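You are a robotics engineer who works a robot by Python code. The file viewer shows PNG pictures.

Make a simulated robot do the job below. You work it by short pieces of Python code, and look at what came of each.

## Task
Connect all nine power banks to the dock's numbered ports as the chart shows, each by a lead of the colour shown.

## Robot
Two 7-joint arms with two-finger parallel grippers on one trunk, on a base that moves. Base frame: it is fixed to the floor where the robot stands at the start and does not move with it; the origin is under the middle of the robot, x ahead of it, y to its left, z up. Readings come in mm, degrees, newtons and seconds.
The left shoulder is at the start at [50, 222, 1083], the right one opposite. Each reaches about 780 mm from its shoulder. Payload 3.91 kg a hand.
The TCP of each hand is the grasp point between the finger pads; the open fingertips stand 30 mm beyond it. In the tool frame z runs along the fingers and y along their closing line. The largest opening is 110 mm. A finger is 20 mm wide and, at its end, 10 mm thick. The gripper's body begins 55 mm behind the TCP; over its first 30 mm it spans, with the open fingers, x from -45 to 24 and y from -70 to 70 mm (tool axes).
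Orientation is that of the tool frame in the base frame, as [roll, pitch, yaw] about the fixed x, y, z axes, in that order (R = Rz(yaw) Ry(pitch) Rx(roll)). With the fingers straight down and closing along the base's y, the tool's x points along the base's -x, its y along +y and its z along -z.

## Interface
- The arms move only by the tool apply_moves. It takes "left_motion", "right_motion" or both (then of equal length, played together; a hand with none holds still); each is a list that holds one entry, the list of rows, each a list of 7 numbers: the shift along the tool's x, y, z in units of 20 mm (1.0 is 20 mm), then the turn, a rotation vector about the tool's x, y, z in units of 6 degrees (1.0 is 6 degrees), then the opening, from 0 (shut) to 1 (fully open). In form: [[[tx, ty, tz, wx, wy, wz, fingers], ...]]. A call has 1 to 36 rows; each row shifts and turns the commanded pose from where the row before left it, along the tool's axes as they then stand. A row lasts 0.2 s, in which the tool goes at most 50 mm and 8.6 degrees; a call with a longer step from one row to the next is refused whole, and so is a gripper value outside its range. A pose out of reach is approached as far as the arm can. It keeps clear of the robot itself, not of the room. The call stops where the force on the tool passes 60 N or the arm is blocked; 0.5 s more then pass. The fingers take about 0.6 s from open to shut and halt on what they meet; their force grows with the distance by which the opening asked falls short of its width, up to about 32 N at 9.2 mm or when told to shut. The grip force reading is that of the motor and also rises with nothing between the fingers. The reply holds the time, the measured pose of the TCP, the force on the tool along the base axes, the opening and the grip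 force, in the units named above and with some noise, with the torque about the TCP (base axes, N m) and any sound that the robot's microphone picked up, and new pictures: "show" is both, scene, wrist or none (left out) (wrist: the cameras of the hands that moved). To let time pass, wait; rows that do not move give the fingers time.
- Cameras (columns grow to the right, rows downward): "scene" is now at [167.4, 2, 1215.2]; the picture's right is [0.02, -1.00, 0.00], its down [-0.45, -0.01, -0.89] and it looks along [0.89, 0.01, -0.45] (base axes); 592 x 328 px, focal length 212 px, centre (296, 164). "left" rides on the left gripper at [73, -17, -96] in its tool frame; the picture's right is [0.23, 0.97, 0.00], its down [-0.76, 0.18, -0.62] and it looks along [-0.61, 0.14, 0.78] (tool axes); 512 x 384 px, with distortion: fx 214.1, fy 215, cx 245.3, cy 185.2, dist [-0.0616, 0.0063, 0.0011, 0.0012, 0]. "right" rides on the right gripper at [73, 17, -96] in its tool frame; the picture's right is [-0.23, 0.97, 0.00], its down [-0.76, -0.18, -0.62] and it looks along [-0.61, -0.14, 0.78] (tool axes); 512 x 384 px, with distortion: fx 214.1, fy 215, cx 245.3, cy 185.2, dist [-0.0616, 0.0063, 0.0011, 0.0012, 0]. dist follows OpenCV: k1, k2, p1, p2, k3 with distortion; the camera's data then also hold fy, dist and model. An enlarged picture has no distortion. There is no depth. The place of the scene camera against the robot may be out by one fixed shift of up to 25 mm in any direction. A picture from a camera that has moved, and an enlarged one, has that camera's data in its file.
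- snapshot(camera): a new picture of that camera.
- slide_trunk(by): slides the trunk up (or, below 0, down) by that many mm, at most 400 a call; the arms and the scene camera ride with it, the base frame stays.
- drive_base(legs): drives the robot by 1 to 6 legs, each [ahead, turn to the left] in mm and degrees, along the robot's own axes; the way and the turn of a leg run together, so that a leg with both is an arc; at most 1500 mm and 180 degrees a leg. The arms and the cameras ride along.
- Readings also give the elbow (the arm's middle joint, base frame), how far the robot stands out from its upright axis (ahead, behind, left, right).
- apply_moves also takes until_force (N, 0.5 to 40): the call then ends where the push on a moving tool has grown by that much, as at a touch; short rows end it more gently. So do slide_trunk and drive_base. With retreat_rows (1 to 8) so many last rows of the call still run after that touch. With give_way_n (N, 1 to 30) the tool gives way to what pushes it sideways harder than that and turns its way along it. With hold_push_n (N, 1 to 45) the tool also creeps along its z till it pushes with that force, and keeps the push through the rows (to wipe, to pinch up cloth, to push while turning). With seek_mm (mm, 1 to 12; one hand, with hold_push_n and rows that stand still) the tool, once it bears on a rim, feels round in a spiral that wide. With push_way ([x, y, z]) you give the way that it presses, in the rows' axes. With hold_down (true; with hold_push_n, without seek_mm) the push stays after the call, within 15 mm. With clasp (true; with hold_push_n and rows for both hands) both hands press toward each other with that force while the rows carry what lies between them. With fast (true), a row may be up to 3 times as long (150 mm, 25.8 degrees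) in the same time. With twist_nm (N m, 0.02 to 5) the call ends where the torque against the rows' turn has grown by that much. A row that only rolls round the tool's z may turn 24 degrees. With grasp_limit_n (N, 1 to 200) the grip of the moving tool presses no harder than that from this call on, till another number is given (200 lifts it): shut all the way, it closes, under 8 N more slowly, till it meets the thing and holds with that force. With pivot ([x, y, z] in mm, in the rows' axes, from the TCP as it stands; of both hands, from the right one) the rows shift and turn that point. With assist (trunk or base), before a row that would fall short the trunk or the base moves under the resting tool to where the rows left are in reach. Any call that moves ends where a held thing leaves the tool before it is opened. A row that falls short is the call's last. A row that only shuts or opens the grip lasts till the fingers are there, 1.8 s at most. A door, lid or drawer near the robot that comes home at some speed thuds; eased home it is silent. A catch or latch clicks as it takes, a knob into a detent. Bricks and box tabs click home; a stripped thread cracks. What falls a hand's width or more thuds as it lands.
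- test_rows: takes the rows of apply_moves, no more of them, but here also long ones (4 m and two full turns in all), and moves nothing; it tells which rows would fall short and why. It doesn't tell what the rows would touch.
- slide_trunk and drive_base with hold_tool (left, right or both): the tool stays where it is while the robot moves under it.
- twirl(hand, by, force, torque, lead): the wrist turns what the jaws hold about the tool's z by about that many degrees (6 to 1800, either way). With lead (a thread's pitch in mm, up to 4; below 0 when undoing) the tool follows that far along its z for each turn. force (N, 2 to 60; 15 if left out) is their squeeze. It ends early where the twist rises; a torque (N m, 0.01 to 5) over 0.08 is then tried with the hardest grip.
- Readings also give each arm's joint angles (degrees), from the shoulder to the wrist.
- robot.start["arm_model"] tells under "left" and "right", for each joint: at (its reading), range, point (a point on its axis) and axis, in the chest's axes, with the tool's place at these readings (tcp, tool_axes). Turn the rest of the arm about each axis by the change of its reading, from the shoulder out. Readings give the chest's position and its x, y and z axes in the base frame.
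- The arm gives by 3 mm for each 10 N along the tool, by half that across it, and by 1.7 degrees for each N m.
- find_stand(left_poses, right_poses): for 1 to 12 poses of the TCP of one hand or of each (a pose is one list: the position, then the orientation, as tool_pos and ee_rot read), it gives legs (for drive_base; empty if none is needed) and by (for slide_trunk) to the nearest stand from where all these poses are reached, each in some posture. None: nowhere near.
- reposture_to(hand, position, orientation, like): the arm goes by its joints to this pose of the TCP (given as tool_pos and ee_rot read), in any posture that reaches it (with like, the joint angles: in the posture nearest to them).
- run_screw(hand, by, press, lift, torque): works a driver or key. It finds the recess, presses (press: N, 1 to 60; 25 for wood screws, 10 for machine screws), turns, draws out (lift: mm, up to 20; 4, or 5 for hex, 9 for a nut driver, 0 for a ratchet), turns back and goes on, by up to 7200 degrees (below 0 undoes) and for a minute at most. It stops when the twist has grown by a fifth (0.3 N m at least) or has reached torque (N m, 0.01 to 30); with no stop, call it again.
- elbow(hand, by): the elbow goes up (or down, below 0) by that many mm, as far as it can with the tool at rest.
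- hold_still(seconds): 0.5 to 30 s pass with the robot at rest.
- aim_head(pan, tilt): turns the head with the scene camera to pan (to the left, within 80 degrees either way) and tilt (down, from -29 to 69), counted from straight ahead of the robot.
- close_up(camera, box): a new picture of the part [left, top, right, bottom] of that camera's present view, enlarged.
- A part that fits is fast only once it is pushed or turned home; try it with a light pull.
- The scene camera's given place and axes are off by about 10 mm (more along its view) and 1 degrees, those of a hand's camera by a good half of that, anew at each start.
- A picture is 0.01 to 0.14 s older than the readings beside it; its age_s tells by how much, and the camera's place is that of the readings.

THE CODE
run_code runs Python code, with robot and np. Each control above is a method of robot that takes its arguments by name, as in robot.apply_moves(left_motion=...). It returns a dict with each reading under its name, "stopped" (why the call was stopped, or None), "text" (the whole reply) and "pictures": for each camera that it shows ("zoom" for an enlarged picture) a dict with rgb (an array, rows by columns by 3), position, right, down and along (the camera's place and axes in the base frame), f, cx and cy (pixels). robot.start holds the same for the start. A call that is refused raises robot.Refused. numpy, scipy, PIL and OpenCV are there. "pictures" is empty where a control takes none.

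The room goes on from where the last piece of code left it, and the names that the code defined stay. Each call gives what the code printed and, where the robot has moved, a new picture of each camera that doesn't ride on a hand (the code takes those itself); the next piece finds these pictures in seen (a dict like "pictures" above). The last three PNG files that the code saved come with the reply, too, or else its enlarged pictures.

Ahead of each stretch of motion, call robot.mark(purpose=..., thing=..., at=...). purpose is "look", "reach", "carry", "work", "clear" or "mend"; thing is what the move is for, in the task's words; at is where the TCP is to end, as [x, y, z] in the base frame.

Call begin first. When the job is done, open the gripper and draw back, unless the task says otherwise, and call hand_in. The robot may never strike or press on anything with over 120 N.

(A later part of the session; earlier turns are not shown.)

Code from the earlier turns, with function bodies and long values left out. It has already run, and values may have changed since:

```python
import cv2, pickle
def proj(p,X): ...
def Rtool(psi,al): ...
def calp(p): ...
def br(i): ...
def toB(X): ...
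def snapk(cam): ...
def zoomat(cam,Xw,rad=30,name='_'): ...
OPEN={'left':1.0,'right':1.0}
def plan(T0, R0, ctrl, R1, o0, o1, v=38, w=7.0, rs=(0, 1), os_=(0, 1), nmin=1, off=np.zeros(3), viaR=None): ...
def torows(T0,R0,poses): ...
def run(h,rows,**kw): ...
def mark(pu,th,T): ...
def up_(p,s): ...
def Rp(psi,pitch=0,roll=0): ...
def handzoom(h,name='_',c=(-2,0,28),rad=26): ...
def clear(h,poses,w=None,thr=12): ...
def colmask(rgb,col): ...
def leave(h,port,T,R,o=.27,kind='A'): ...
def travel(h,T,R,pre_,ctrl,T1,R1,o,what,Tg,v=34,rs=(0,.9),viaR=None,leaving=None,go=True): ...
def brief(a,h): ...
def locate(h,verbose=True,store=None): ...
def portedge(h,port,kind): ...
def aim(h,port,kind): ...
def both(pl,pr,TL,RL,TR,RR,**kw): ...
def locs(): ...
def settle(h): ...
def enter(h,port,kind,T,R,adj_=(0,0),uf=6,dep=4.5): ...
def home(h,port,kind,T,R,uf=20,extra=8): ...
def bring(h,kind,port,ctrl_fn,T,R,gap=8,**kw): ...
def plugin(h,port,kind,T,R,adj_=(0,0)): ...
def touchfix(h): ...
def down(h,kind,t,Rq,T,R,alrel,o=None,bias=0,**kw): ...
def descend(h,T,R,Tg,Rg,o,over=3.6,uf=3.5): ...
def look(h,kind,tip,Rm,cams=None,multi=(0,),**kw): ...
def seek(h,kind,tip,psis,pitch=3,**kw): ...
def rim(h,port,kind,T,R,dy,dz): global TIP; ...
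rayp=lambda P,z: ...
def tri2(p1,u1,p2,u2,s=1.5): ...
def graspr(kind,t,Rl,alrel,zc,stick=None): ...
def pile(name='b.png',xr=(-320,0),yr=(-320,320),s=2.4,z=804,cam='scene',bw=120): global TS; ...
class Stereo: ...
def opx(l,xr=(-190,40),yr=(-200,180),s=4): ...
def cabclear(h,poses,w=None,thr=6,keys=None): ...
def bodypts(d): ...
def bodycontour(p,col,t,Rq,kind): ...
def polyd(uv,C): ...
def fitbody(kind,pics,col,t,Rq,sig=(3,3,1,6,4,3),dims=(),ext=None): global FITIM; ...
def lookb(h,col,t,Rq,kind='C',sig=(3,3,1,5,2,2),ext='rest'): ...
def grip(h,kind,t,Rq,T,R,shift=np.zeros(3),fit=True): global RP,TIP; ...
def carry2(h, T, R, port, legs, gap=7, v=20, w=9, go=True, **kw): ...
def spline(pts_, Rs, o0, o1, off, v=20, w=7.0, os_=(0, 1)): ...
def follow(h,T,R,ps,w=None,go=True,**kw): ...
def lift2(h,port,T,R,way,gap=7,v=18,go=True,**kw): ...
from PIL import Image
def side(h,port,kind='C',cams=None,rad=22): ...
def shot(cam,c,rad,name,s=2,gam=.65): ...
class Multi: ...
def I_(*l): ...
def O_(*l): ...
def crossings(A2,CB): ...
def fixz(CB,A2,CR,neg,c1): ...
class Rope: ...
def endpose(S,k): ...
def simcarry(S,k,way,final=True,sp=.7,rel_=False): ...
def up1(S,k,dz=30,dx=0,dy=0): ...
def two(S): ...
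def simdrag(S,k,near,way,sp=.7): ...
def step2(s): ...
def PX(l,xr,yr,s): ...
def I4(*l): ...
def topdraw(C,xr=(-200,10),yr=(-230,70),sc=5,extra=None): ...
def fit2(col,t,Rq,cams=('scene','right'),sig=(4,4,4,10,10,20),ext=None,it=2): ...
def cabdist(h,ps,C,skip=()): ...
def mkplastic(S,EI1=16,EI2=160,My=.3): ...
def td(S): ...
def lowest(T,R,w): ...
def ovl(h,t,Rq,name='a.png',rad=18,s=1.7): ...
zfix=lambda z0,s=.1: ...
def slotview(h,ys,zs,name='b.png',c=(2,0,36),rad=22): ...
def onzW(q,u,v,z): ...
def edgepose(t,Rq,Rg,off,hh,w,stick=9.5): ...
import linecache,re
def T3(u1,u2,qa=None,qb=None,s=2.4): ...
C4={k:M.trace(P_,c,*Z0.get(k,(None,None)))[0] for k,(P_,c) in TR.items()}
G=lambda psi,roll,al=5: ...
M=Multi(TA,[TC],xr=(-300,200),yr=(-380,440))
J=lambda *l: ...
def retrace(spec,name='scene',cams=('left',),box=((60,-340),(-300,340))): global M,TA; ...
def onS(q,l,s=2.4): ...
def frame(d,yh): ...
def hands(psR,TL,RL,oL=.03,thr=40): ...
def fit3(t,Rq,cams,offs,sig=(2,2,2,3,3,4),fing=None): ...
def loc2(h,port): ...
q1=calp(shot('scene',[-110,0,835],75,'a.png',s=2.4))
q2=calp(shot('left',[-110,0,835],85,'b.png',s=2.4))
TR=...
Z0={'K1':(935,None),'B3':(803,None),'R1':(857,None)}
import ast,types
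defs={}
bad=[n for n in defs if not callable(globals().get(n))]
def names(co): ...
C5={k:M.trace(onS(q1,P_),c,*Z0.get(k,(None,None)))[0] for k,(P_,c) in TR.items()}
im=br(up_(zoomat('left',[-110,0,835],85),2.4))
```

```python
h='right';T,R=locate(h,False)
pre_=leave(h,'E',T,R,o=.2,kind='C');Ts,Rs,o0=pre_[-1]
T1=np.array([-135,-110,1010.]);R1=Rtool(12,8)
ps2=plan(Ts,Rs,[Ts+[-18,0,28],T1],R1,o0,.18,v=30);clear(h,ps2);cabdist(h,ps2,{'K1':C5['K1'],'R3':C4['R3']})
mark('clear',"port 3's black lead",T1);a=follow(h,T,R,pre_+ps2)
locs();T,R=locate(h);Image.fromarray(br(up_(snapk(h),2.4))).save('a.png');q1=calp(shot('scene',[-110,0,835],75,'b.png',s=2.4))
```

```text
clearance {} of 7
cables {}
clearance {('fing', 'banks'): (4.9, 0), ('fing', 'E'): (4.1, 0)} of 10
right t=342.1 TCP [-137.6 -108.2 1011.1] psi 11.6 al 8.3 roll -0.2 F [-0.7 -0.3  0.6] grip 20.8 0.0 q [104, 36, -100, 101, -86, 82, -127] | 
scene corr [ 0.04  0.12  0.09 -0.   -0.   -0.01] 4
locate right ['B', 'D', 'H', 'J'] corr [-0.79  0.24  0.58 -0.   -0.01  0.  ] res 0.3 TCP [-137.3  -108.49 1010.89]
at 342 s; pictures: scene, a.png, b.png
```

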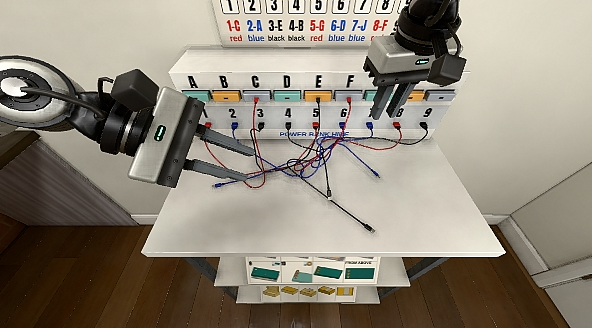

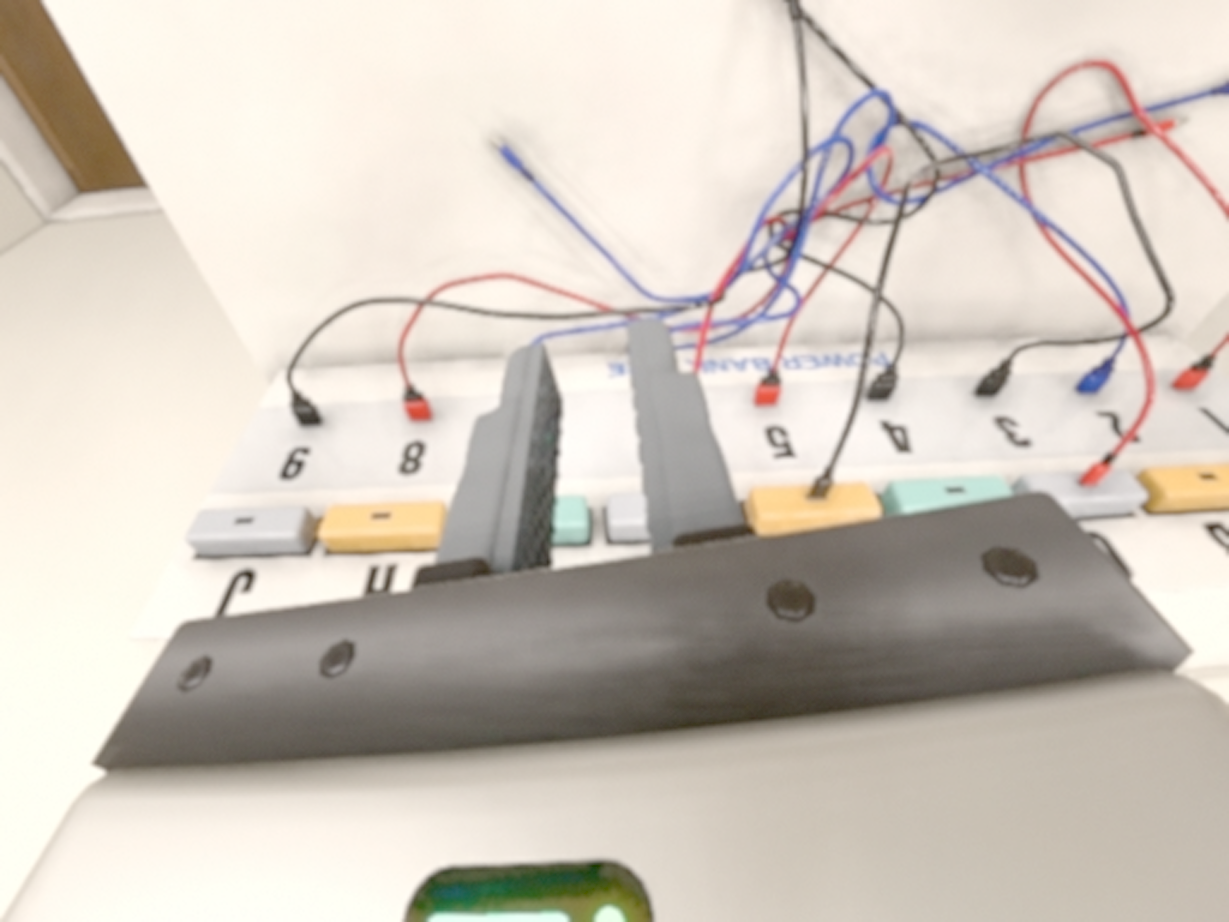

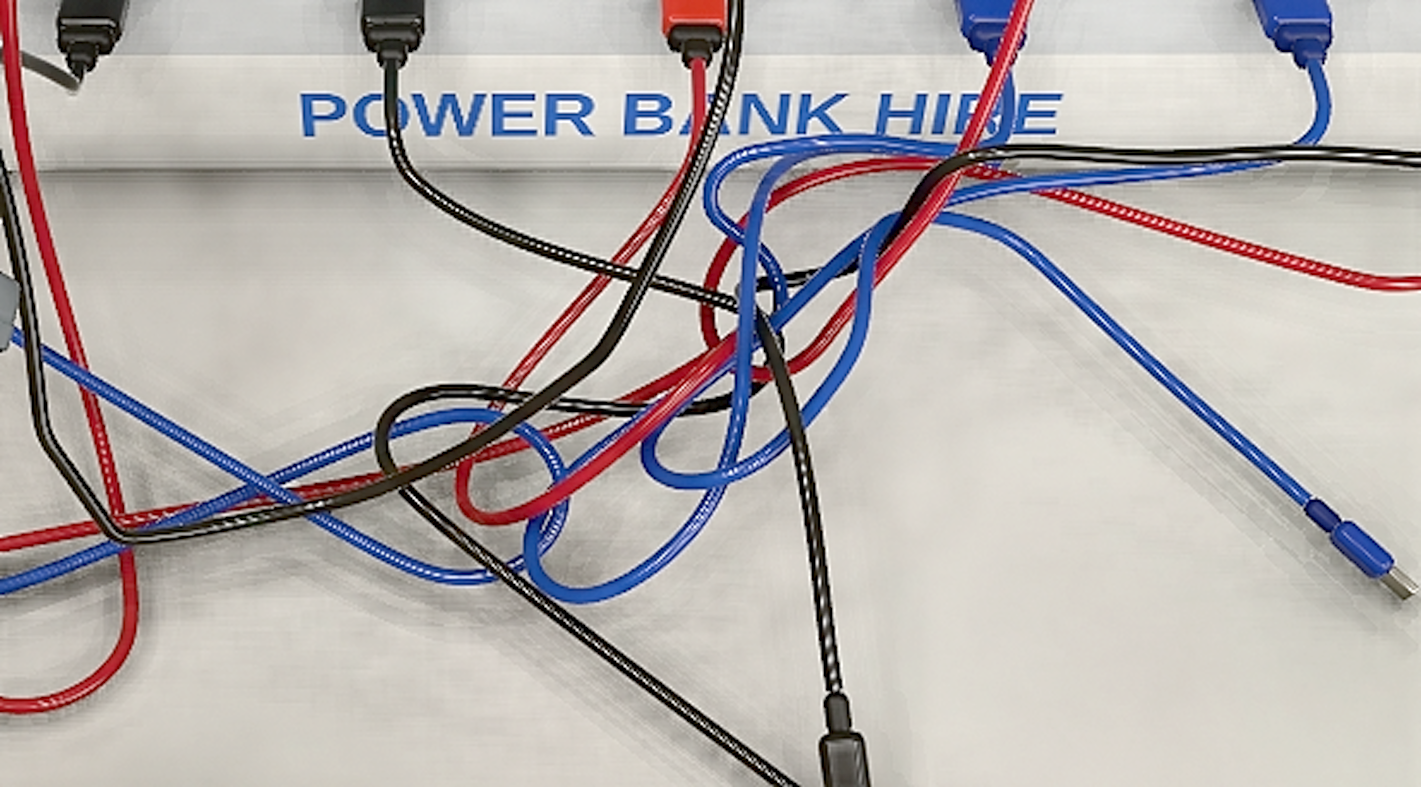

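```python
locate('left',False);retrace(None,cams=('left','right'))
C5={k:M.trace(onS(q1,P_),c,*Z0.get(k,(None,None)))[0] for k,(P_,c) in TR.items()}
for k in ('B2','B3'): print(k,[tuple(int(round(x)) for x in p) for p in C5[k][::4]])
h='left';T,R=locate(h,False)
c=np.array([-160.3,17,834.5]);Rg=Rp(112,0,-22)@Rtool(0,-10);Tg=c-Rg@[0,0,26];Tpre=Tg-Rg[:,2]*26;print(Rg[:,2])
ctrl=[T+[5,-55,-15],Tpre-Rg[:,2]*50]
ps2=plan(T,R,ctrl+[Tpre],Rg,OPEN[h],.11,v=30,rs=(0,.85),os_=(0,.7));clear(h,ps2+[(Tg,Rg,.11)],thr=25);cabdist(h,ps2,C5);cabdist(h,[(Tg,Rg,.11)],C5)
TRr,RRr=locate('right',False);hands([(TRr,RRr,.18)],Tg,Rg,.11,thr=70)
```

```text
B2 [(-66, -42, 867), (-65, -32, 867), (-61, -23, 861), (-63, -16, 857), (-78, -11, 861), (-91, -8, 863), (-101, -7, 863), (-112, -5, 863), (-120, -5, 861), (-128, -4, 858), (-135, -3, 855), (-141, -2, 850), (-148, 1, 846), (-155, 6, 842), (-159, 13, 837), (-162, 22, 832), (-160, 33, 828), (-149, 40, 825), (-138, 39, 825), (-129, 33, 826), (-122, 25, 828), (-115, 17, 828), (-110, 8, 832)]
B3 [(-140, -154, 804), (-133, -146, 807), (-126, -138, 811), (-118, -130, 814), (-111, -123, 817), (-104, -116, 820), (-98, -108, 825), (-92, -101, 830), (-86, -94, 834), (-80, -87, 838), (-73, -80, 839), (-68, -72, 842), (-69, -60, 849), (-74, -48, 855), (-85, -37, 861), (-98, -33, 864), (-108, -31, 864), (-117, -29, 863), (-125, -26, 861), (-132, -21, 859), (-140, -15, 858), (-146, -8, 855), (-149, 0, 852), (-147, 10, 849), (-135, 15, 845), (-124, 11, 844), (-113, 3, 840), (-104, -5, 839), (-103, -11, 846), (-99, -18, 850), (-91, -25, 851), (-85, -31, 853), (-77, -39, 852), (-71, -48, 852), (-65, -58, 851)]
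[ 0.41 -0.02 -0.91]
clearance {('fing', 'table'): (24.2, 13)} of 14
cables {}
cables {('fing', 'B2'): (3.5, 0), ('fing', 'B3'): (1.4, 0), ('fing', 'K3'): (8.2, 0)}
hands {('body', 'cam'): (60.6, 0), ('body', 'wrist'): (62.8, 0), ('fing', 'cam'): (19.9, 0)}
at 342 s; pictures: 3179_zoom.png, 3181_zoom.png, 3182_zoom.png
```

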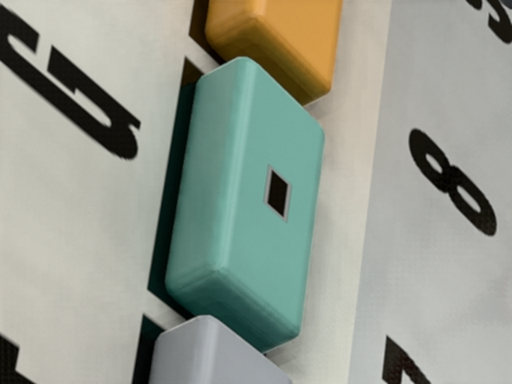

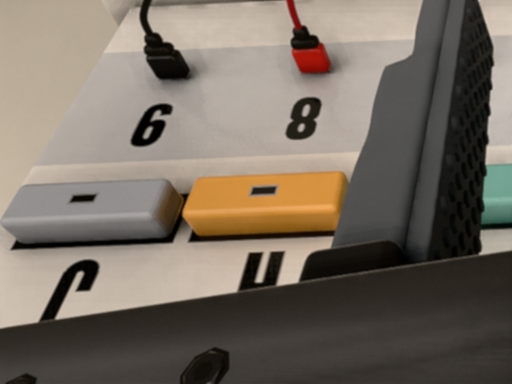

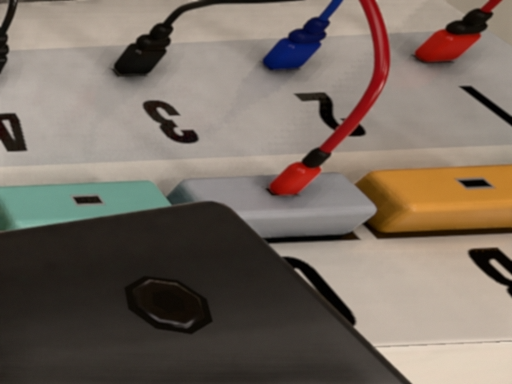

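```python
for c,psi,ro,al in(([-162,23,831.5],98,-28,-22),([-162,23,831.5],98,-38,-22),([-161,20,833],105,-38,-24),([-162,26,830.5],92,-32,-22)):
    Rg=Rp(psi,0,ro)@Rtool(0,al);Tg=np.array(c)-Rg@[0,0,26.5];print(c,psi,ro,al);cabdist(h,[(Tg-Rg[:,2]*d,Rg,.11) for d in(0,8,16,24)],C5);hands([(TRr,RRr,.18)],Tg,Rg,.11,thr=60);clear(h,[(Tg,Rg,.11)],thr=25)
```

```text
[-162, 23, 831.5] 98 -28 -22
cables {('fing', 'B2'): (2.6, 0), ('fing', 'B3'): (7.2, 0), ('fing', 'R1'): (8.8, 0), ('fing', 'K3'): (5.0, 0)}
hands {}
clearance {('fing', 'table'): (18.8, 0)} of 1
[-162, 23, 831.5] 98 -38 -22
cables {('fing', 'B2'): (1.9, 0), ('fing', 'B3'): (7.2, 0), ('fing', 'K3'): (3.7, 0)}
hands {}
clearance {('fing', 'table'): (17.1, 0)} of 1
[-161, 20, 833] 105 -38 -24
cables {('fing', 'B2'): (2.5, 0), ('fing', 'B3'): (4.6, 0), ('fing', 'K3'): (3.0, 0)}
hands {}
clearance {('fing', 'table'): (18.4, 0)} of 1
[-162, 26, 830.5] 92 -32 -22
cables {('fing', 'B2'): (2.7, 0), ('fing', 'R1'): (8.1, 0), ('fing', 'K3'): (4.6, 0)}
hands {}
clearance {('fing', 'table'): (17.1, 0)} of 1
at 342 s; pictures: none, as the robot has not moved
```

```python
c=np.array([-161,23,831.5]);Rg=Rp(98,0,-28)@Rtool(0,-22);Tg=c-Rg@[0,0,26.5];Tpre=Tg-Rg[:,2]*24
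a=travel(h,T,R,[],[T+[5,-45,-20],Tpre-Rg[:,2]*45],Tpre,Rg,.115,"port 6's blue lead",Tg,v=30,rs=(0,.85));settle(h);T,R=locate(h)
def trview(h,C,name='a.png',c=(0,0,45),rad=42,key=None):
    p=handzoom(h,c=c,rad=rad);q=calp(p);im=br(up_(p,2.2))
    for k in C:
        for u,v in proj(q,toB(C[k]))*2.2: cv2.circle(im,(int(u),int(v)),2,(0,255,0) if k==key else (255,255,0),-1)
    Image.fromarray(im).save(name)
trview(h,C5,key='B2');Y=(C5['B2']-T)@R;print(Y[(np.abs(Y[:,0])<13)&(np.abs(Y[:,1])<9)].round(1));shot('right',c,50,'b.png')
```

```text
clearance {} of 9
left t=344.4 TCP [-186.2   39.5  871.4] psi 98.1 al -21.9 roll -28.2 F [-0.4  0.7 -0.1] grip 13.3 0.1 q [81, 30, -107, 118, -141, 60, 17] | 
locate left [] corr [0. 0. 0. 0. 0. 0.] res 0.0 TCP [-186.94   39.42  872.74]
[[ 12.   -4.2  50.7]
 [  9.7  -3.   50.8]
 [  7.4  -1.9  50.6]
 [  4.9  -1.   50.5]
 [  2.2  -0.2  50.5]
 [ -0.6   0.2  50.6]
 [ -3.5   0.3  50.7]
 [ -6.6  -0.2  51. ]
 [ -9.7  -1.3  51.6]
 [-12.6  -2.9  52.5]]
at 344 s; pictures: scene, a.png, b.png
```

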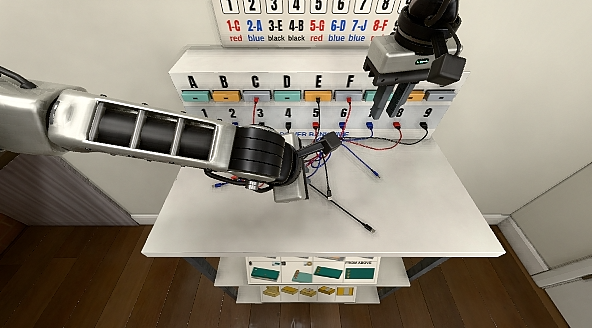

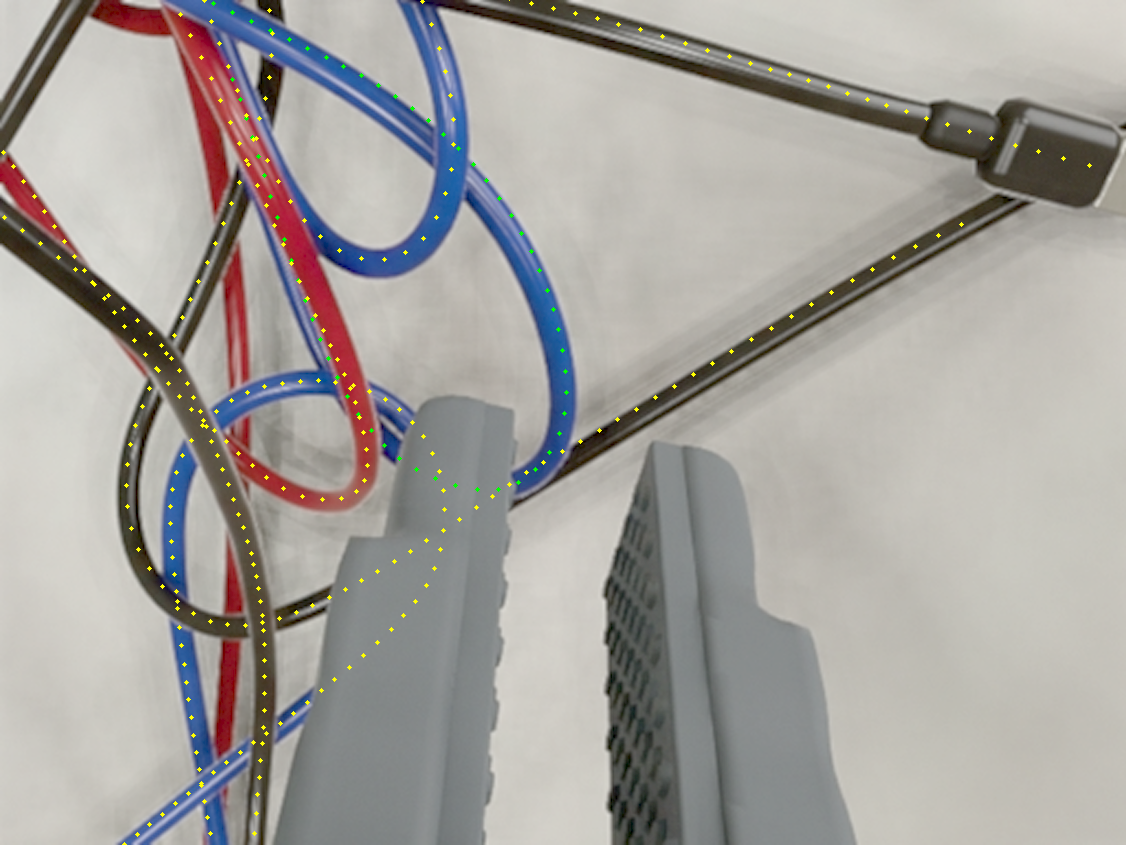

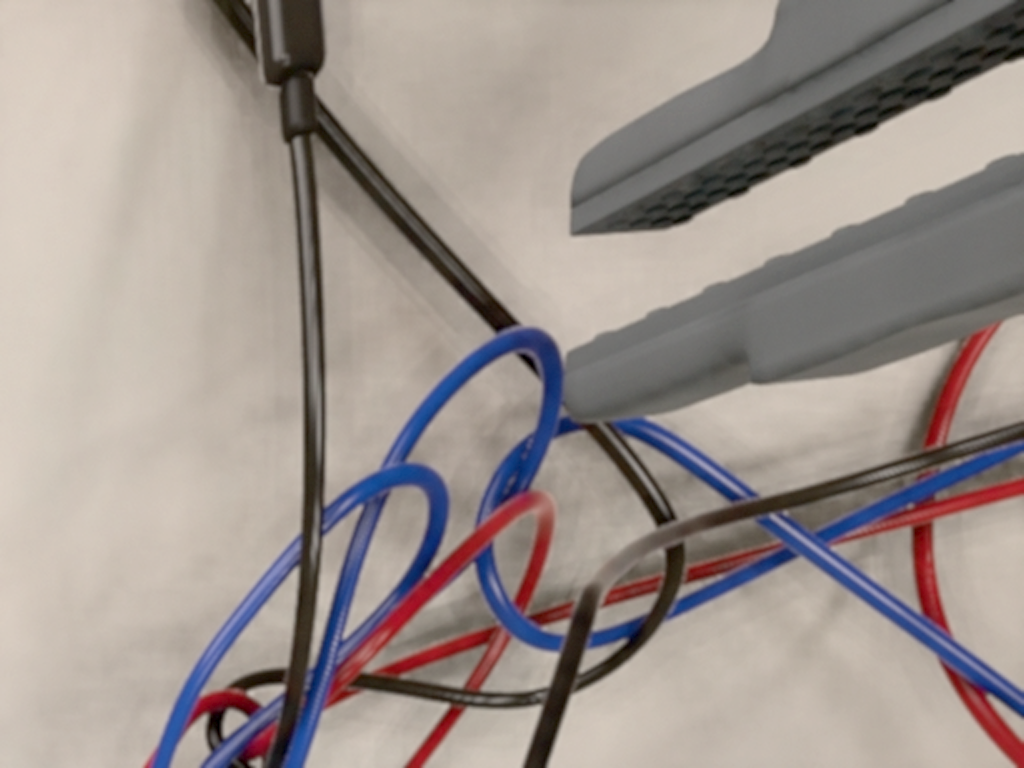

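```python
THING="port 6's blue lead";d=np.array([-1,-1.0,24.5]);mark('reach',THING,T+R@d)
ps=[(T+R@[d[0]*min(1,f*2),d[1]*min(1,f*2),d[2]*f],R,.115) for f in(.2,.5,.8,1)]+[(T+R@d,R,0)]
a=run(h,torows(T,R,ps));settle(h);T,R=locate(h,False)
Image.fromarray(br(up_(snapk(h),2.2))).save('a.png');shot('right',[-130,0,835],90,'b.png',s=2.4)
```

```text
left t=346.1 TCP [-172.4   33.4  851.3] psi 98.0 al -21.9 roll -28.1 F [ 0.1  0.7 -0.1] grip 2.7 32.0 q [79, 28, -107, 112, -143, 57, 16] |
at 346 s; pictures: scene, a.png, b.png
```

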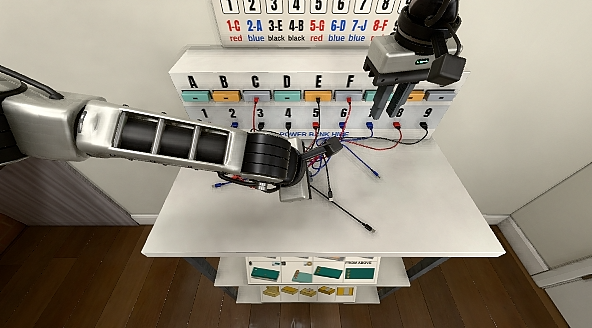

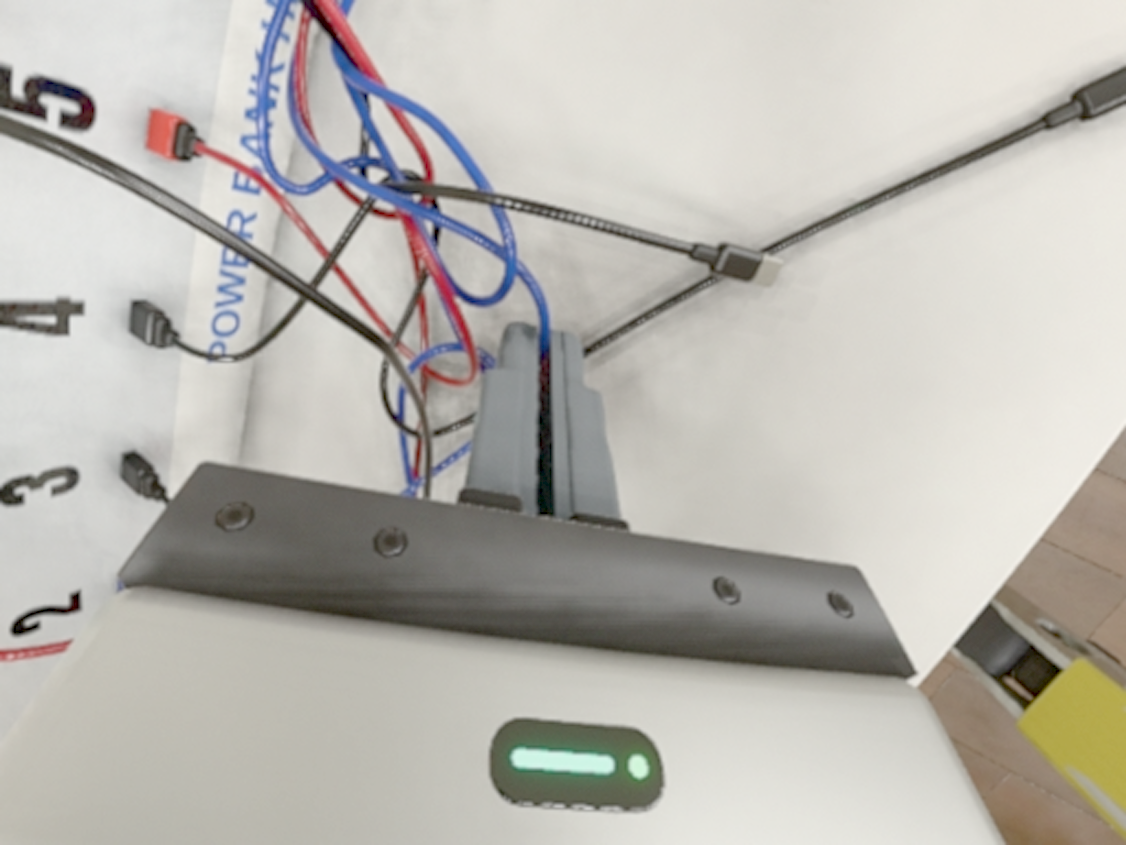

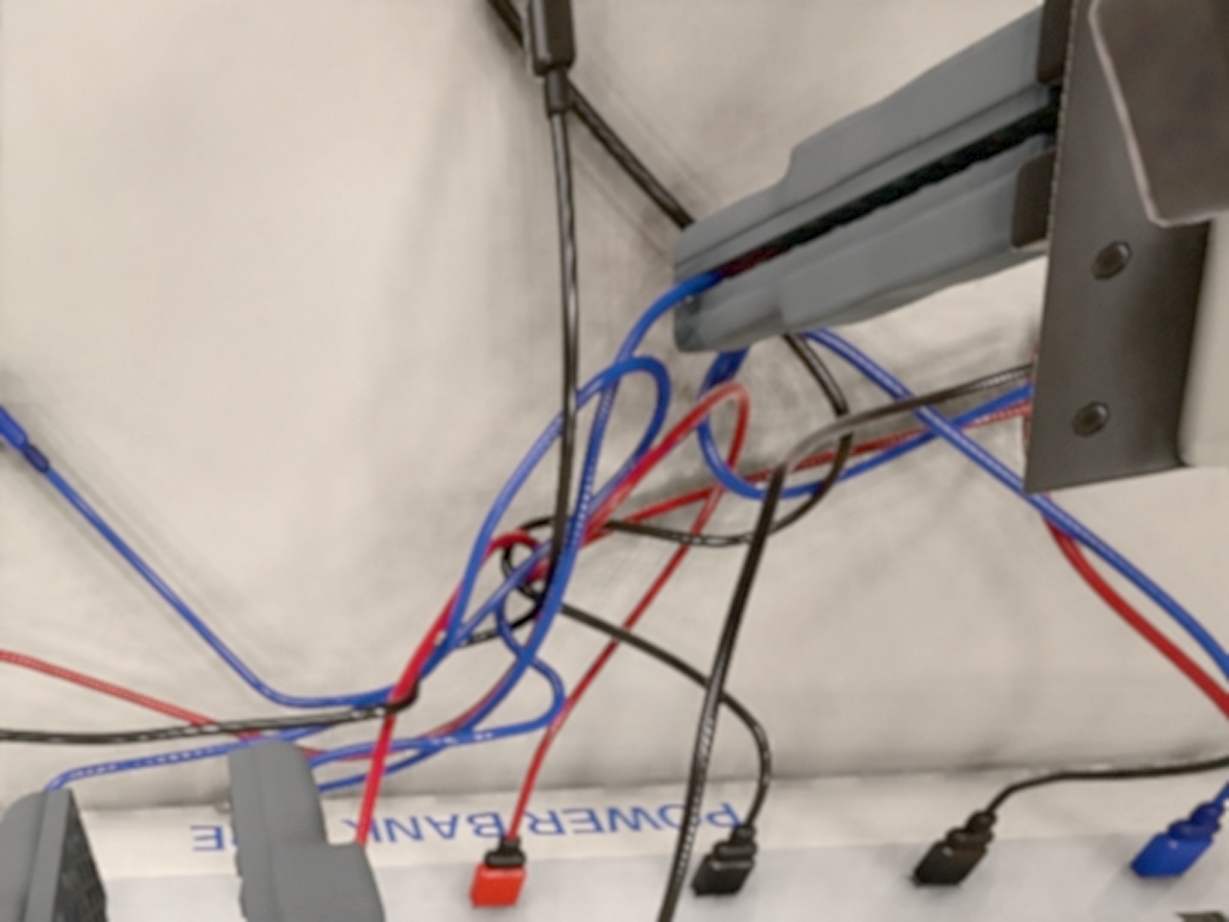

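```python
OFF=np.array([0,0,26.]);c0=T+R@OFF
ps=spline([c0,c0+[-45,2,6],c0+[-88,4,8]],[R,Rp(104,0,-22)@Rtool(0,-20),Rp(110,0,-15)@Rtool(0,-18)],0,0,OFF,v=9)
mark('work',"port 6's blue lead, drawn through the bundle",ps[-1][0])
a=follow(h,T,R,ps,3,until_force=5);T,R=locate(h,False);print(T+R@OFF)
Image.fromarray(br(up_(snapk(h),2.2))).save('a.png');shot('right',[-140,0,835],105,'b.png',s=2.4);locs();shot('scene',[-130,0,835],100,'c.png',s=2.4)
```

```text
clearance {} of 9
left t=349.9 TCP [-241.8   30.8  861.3] psi 108.0 al -18.7 roll -17.5 F [ 2.4 -0.8  0. ] grip 2.7 32.7 q [78, 26, -104, 122, -134, 72, 30] | stopped in row 8 (left hand): the force on the tool changed by as much
[-231.3    23.65  839.04]
scene corr [-0.09  0.14 -0.   -0.    0.01 -0.01] 5
at 350 s; pictures: scene, a.png, b.png, c.png
```

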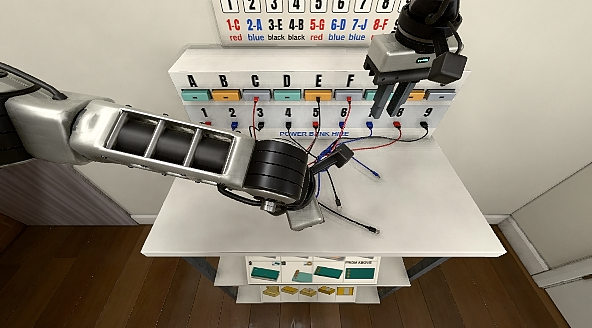

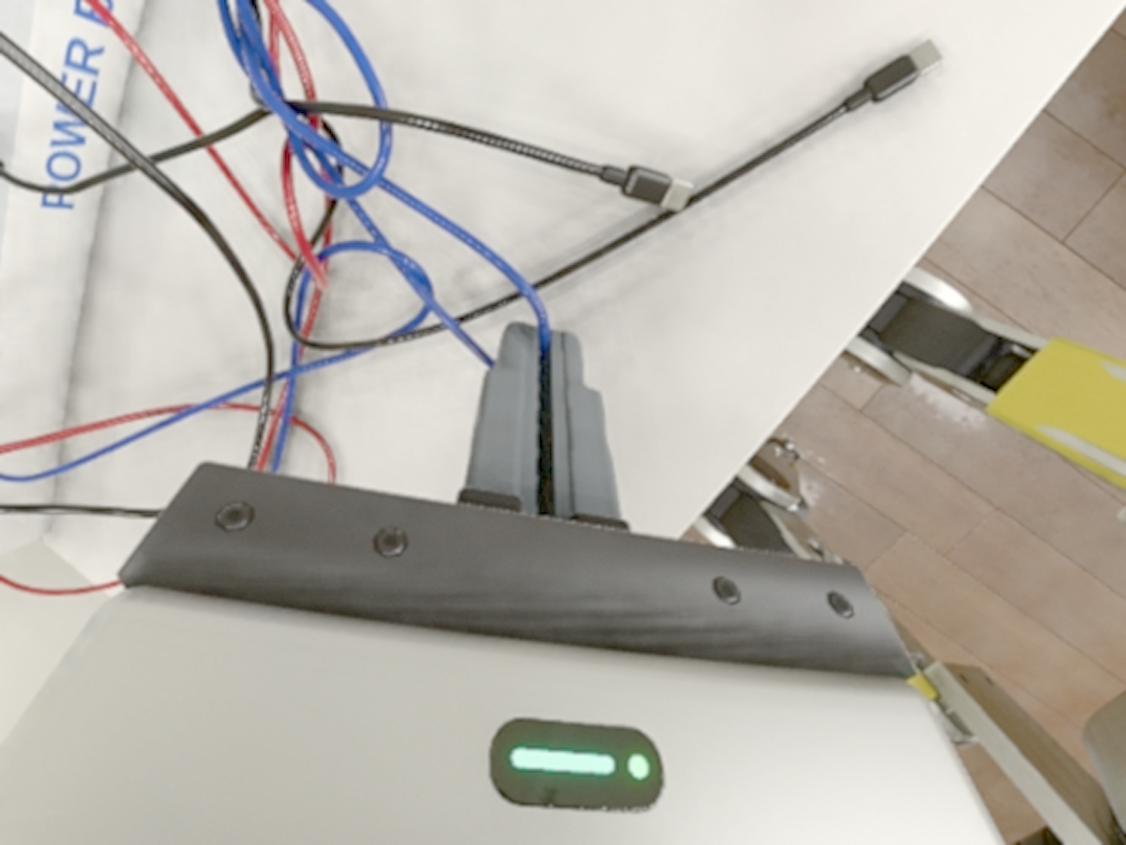

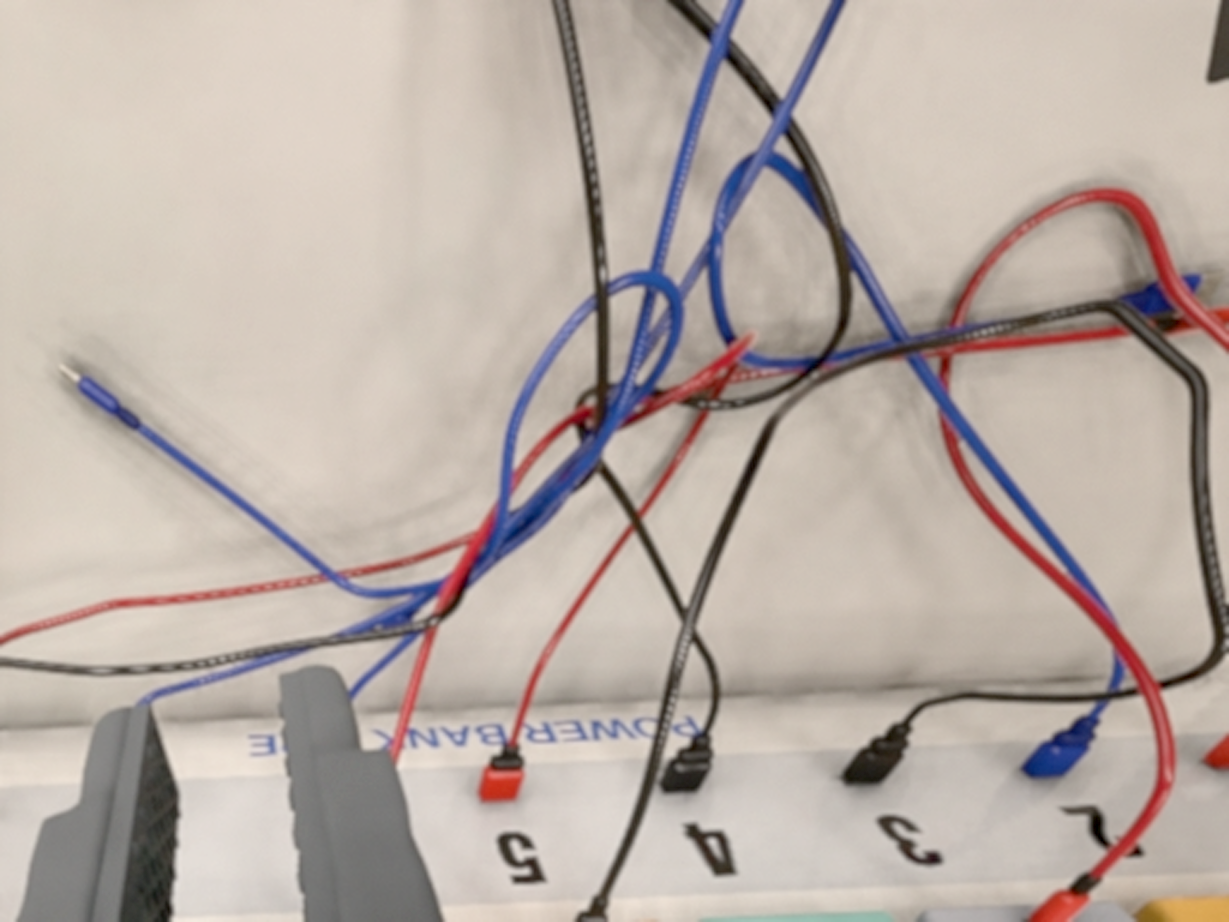

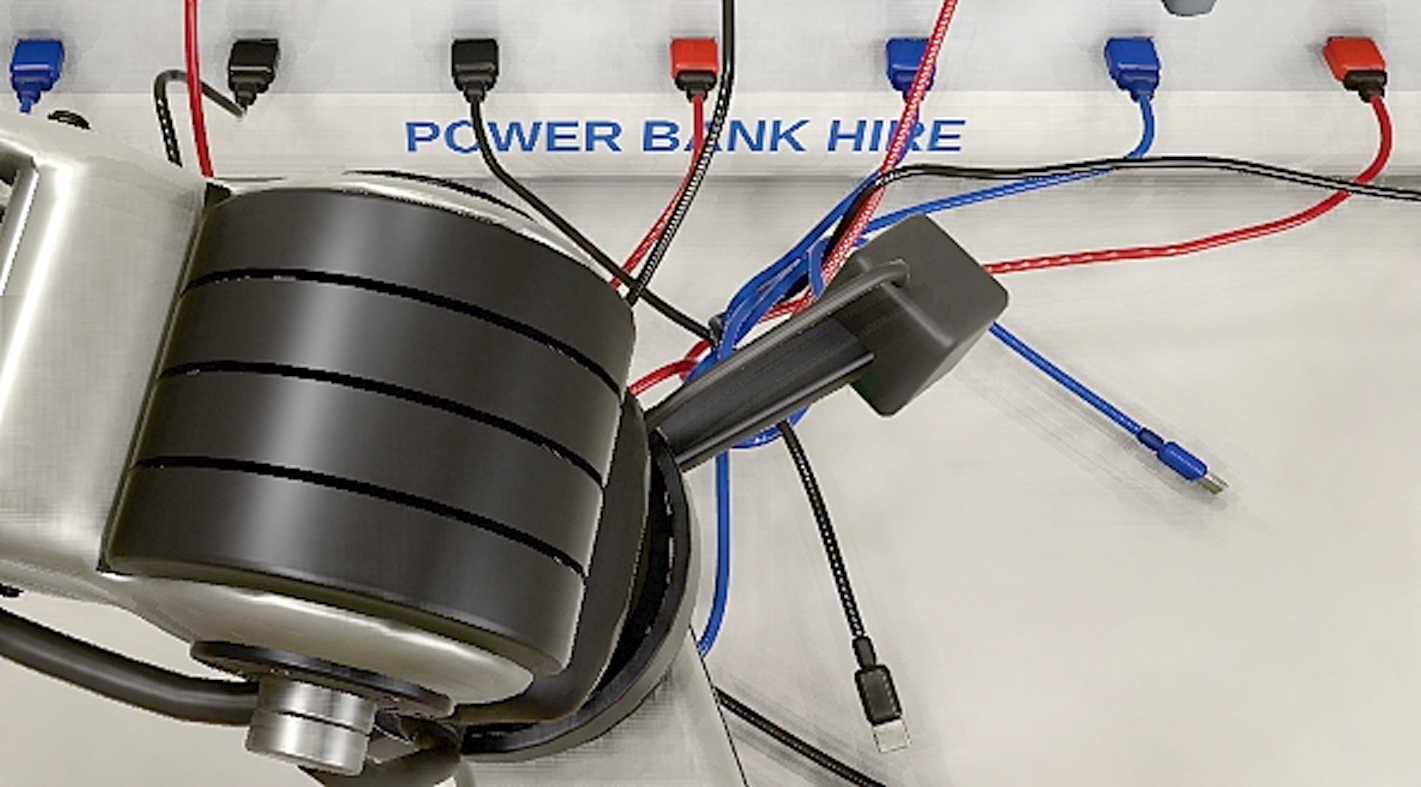

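```python
locate('right');q2=calp(shot('right',[-85,-45,845],45,'a.png',s=2.4));q1=calp(shot('scene',[-85,-45,850],36,'b.png',s=2.4));q3=calp(shot('left',[-130,-10,850],45,'c.png',s=2.4))
```

```text
locate right ['B', 'D', 'H', 'J'] corr [-0.84  0.24  0.51 -0.   -0.01  0.  ] res 1.0 TCP [-137.01 -108.33 1010.99]
at 350 s; pictures: a.png, b.png, c.png
```

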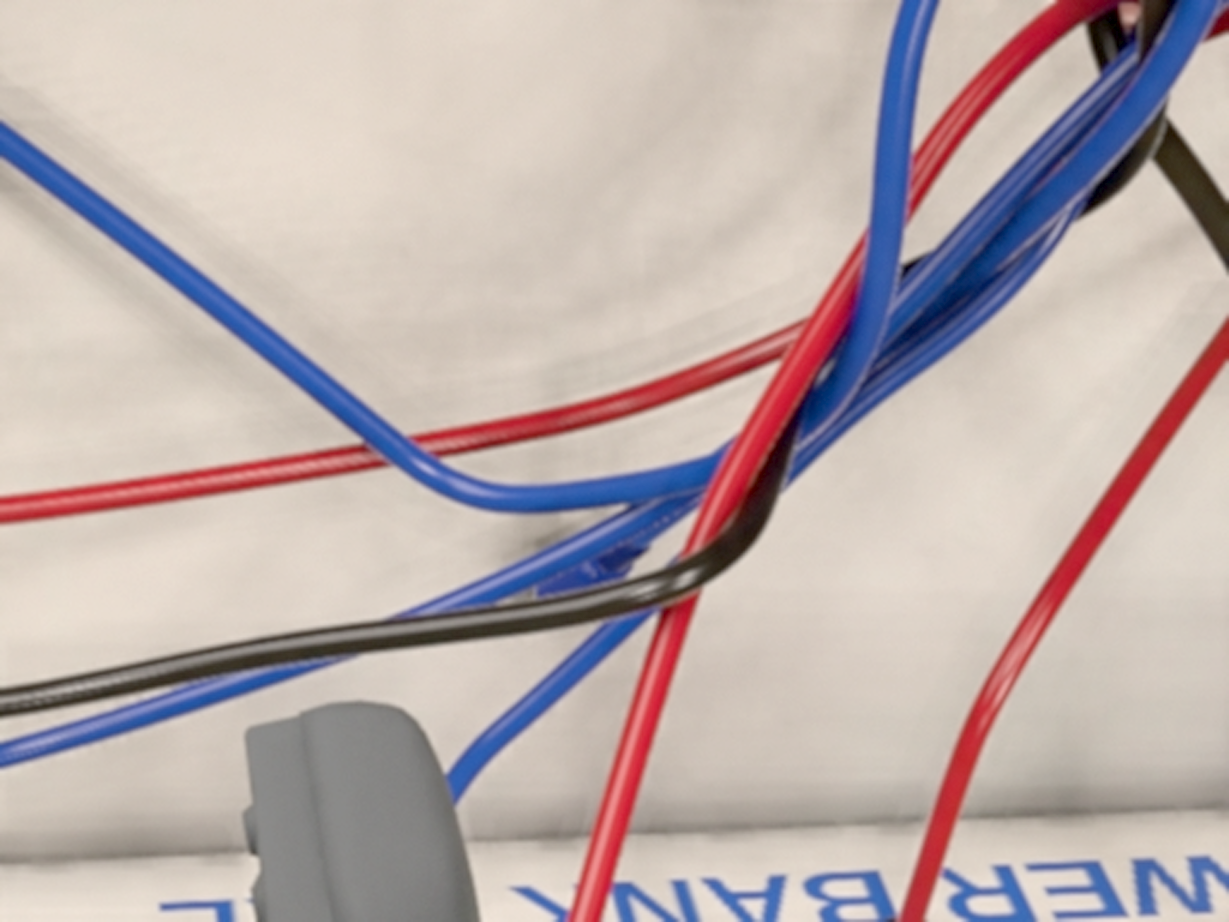

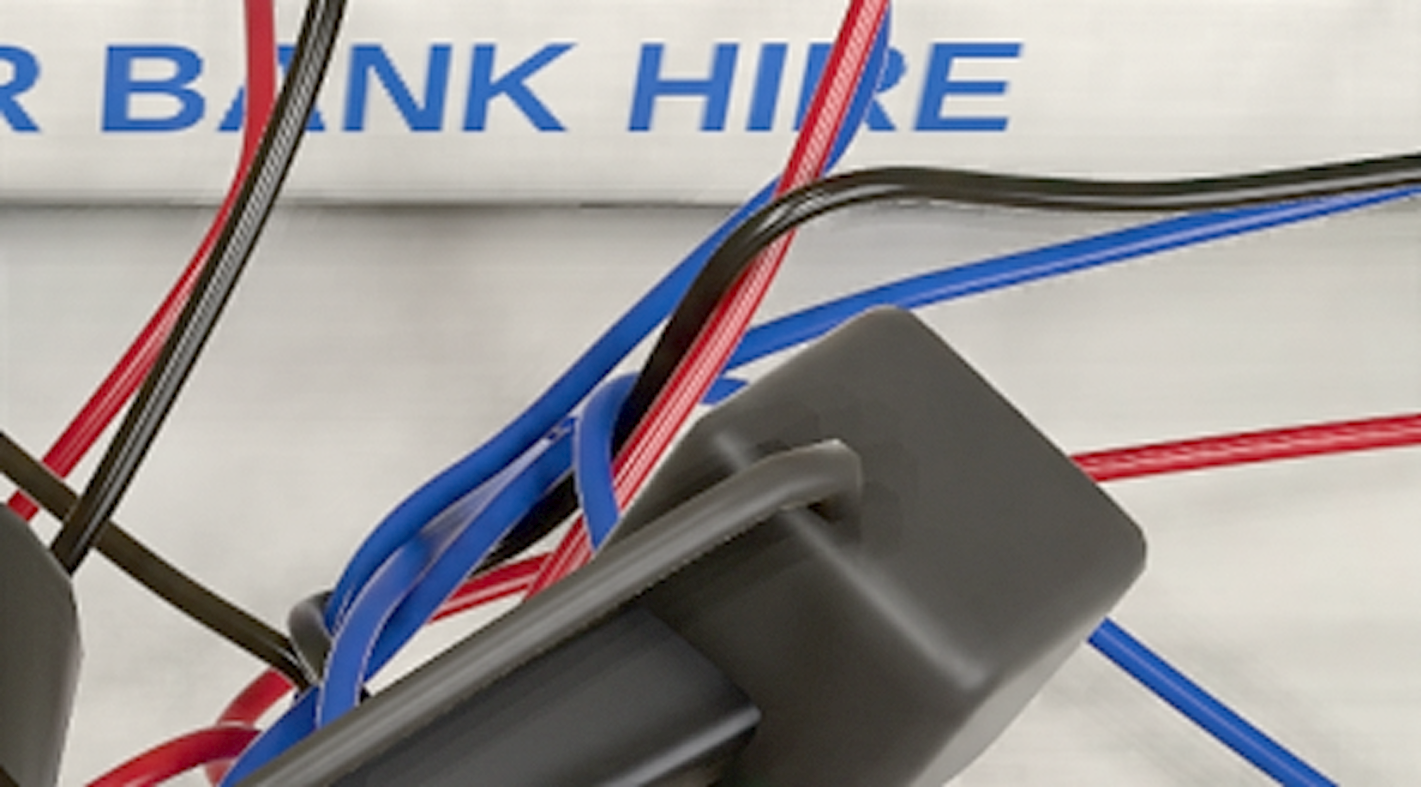

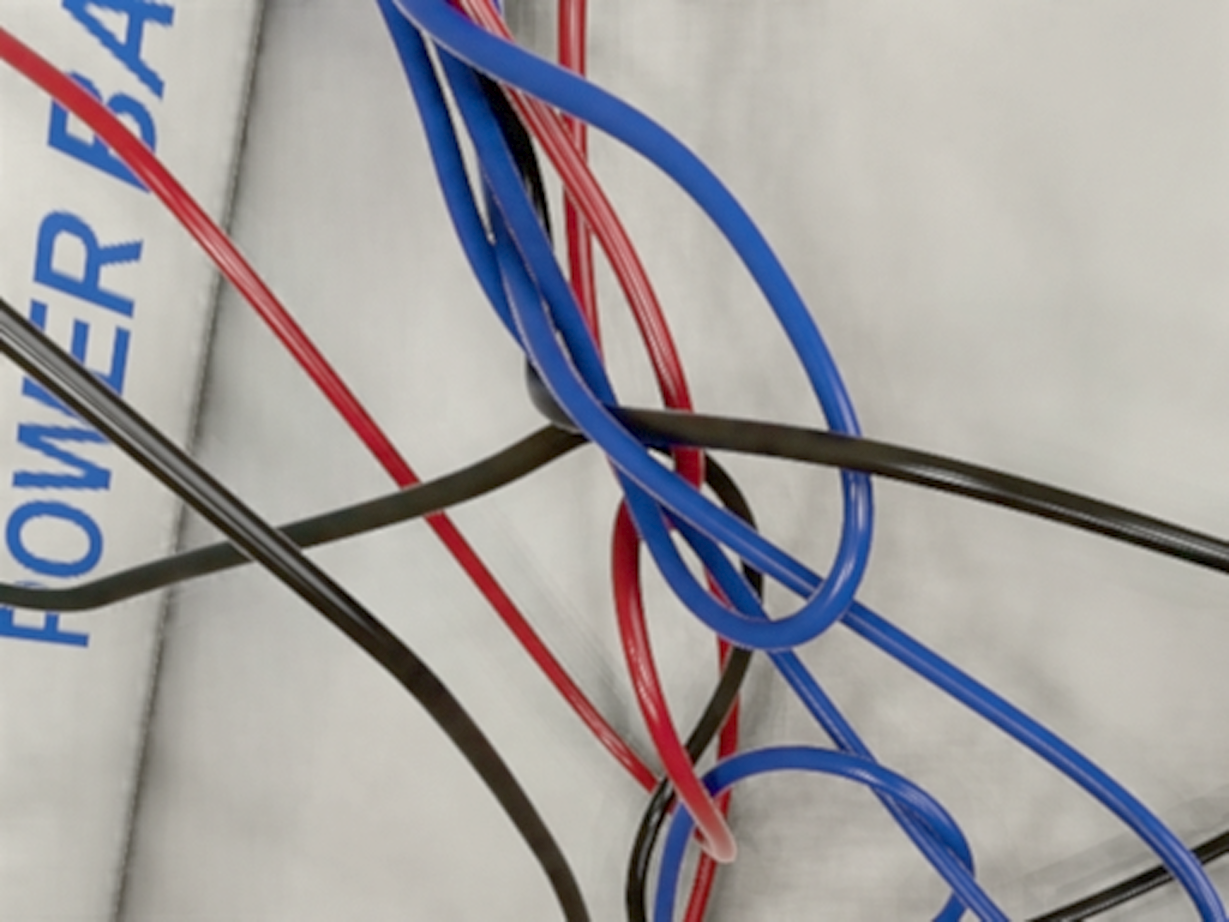

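```python
c0=T+R@OFF;z=R[:,2]
T1=T+[7,0,-11];T2=T+[11,0,-22]
ps=[(T1,R,0),(T2,R,0),(T2+[1,0,0],R,.17),(T2+[4,0,0]-z*12,R,.17),(T2+[8,-2,0]-z*30,R,.17),(T2+[14,-4,4]-z*44,R,.17)]
mark('clear',"port 6's blue lead",ps[-1][0]);a=follow(h,T,R,ps);T,R=locate(h,False);print(T+R@[0,0,30])
Image.fromarray(br(up_(snapk(h),2.2))).save('a.png');q2=calp(shot('right',[-160,0,835],85,'b.png',s=2.4))
```

```text
clearance {('fing', 'table'): (5.5, 2)} of 6
left t=351.5 TCP [-233.5   37.7  884.1] psi 108.1 al -18.7 roll -17.4 F [-0.   0.1 -0.1] grip 18.8 0.0 q [81, 28, -101, 123, -130, 72, 27] | 
[-221.41   29.34  857.91]
at 352 s; pictures: scene, a.png, b.png
```

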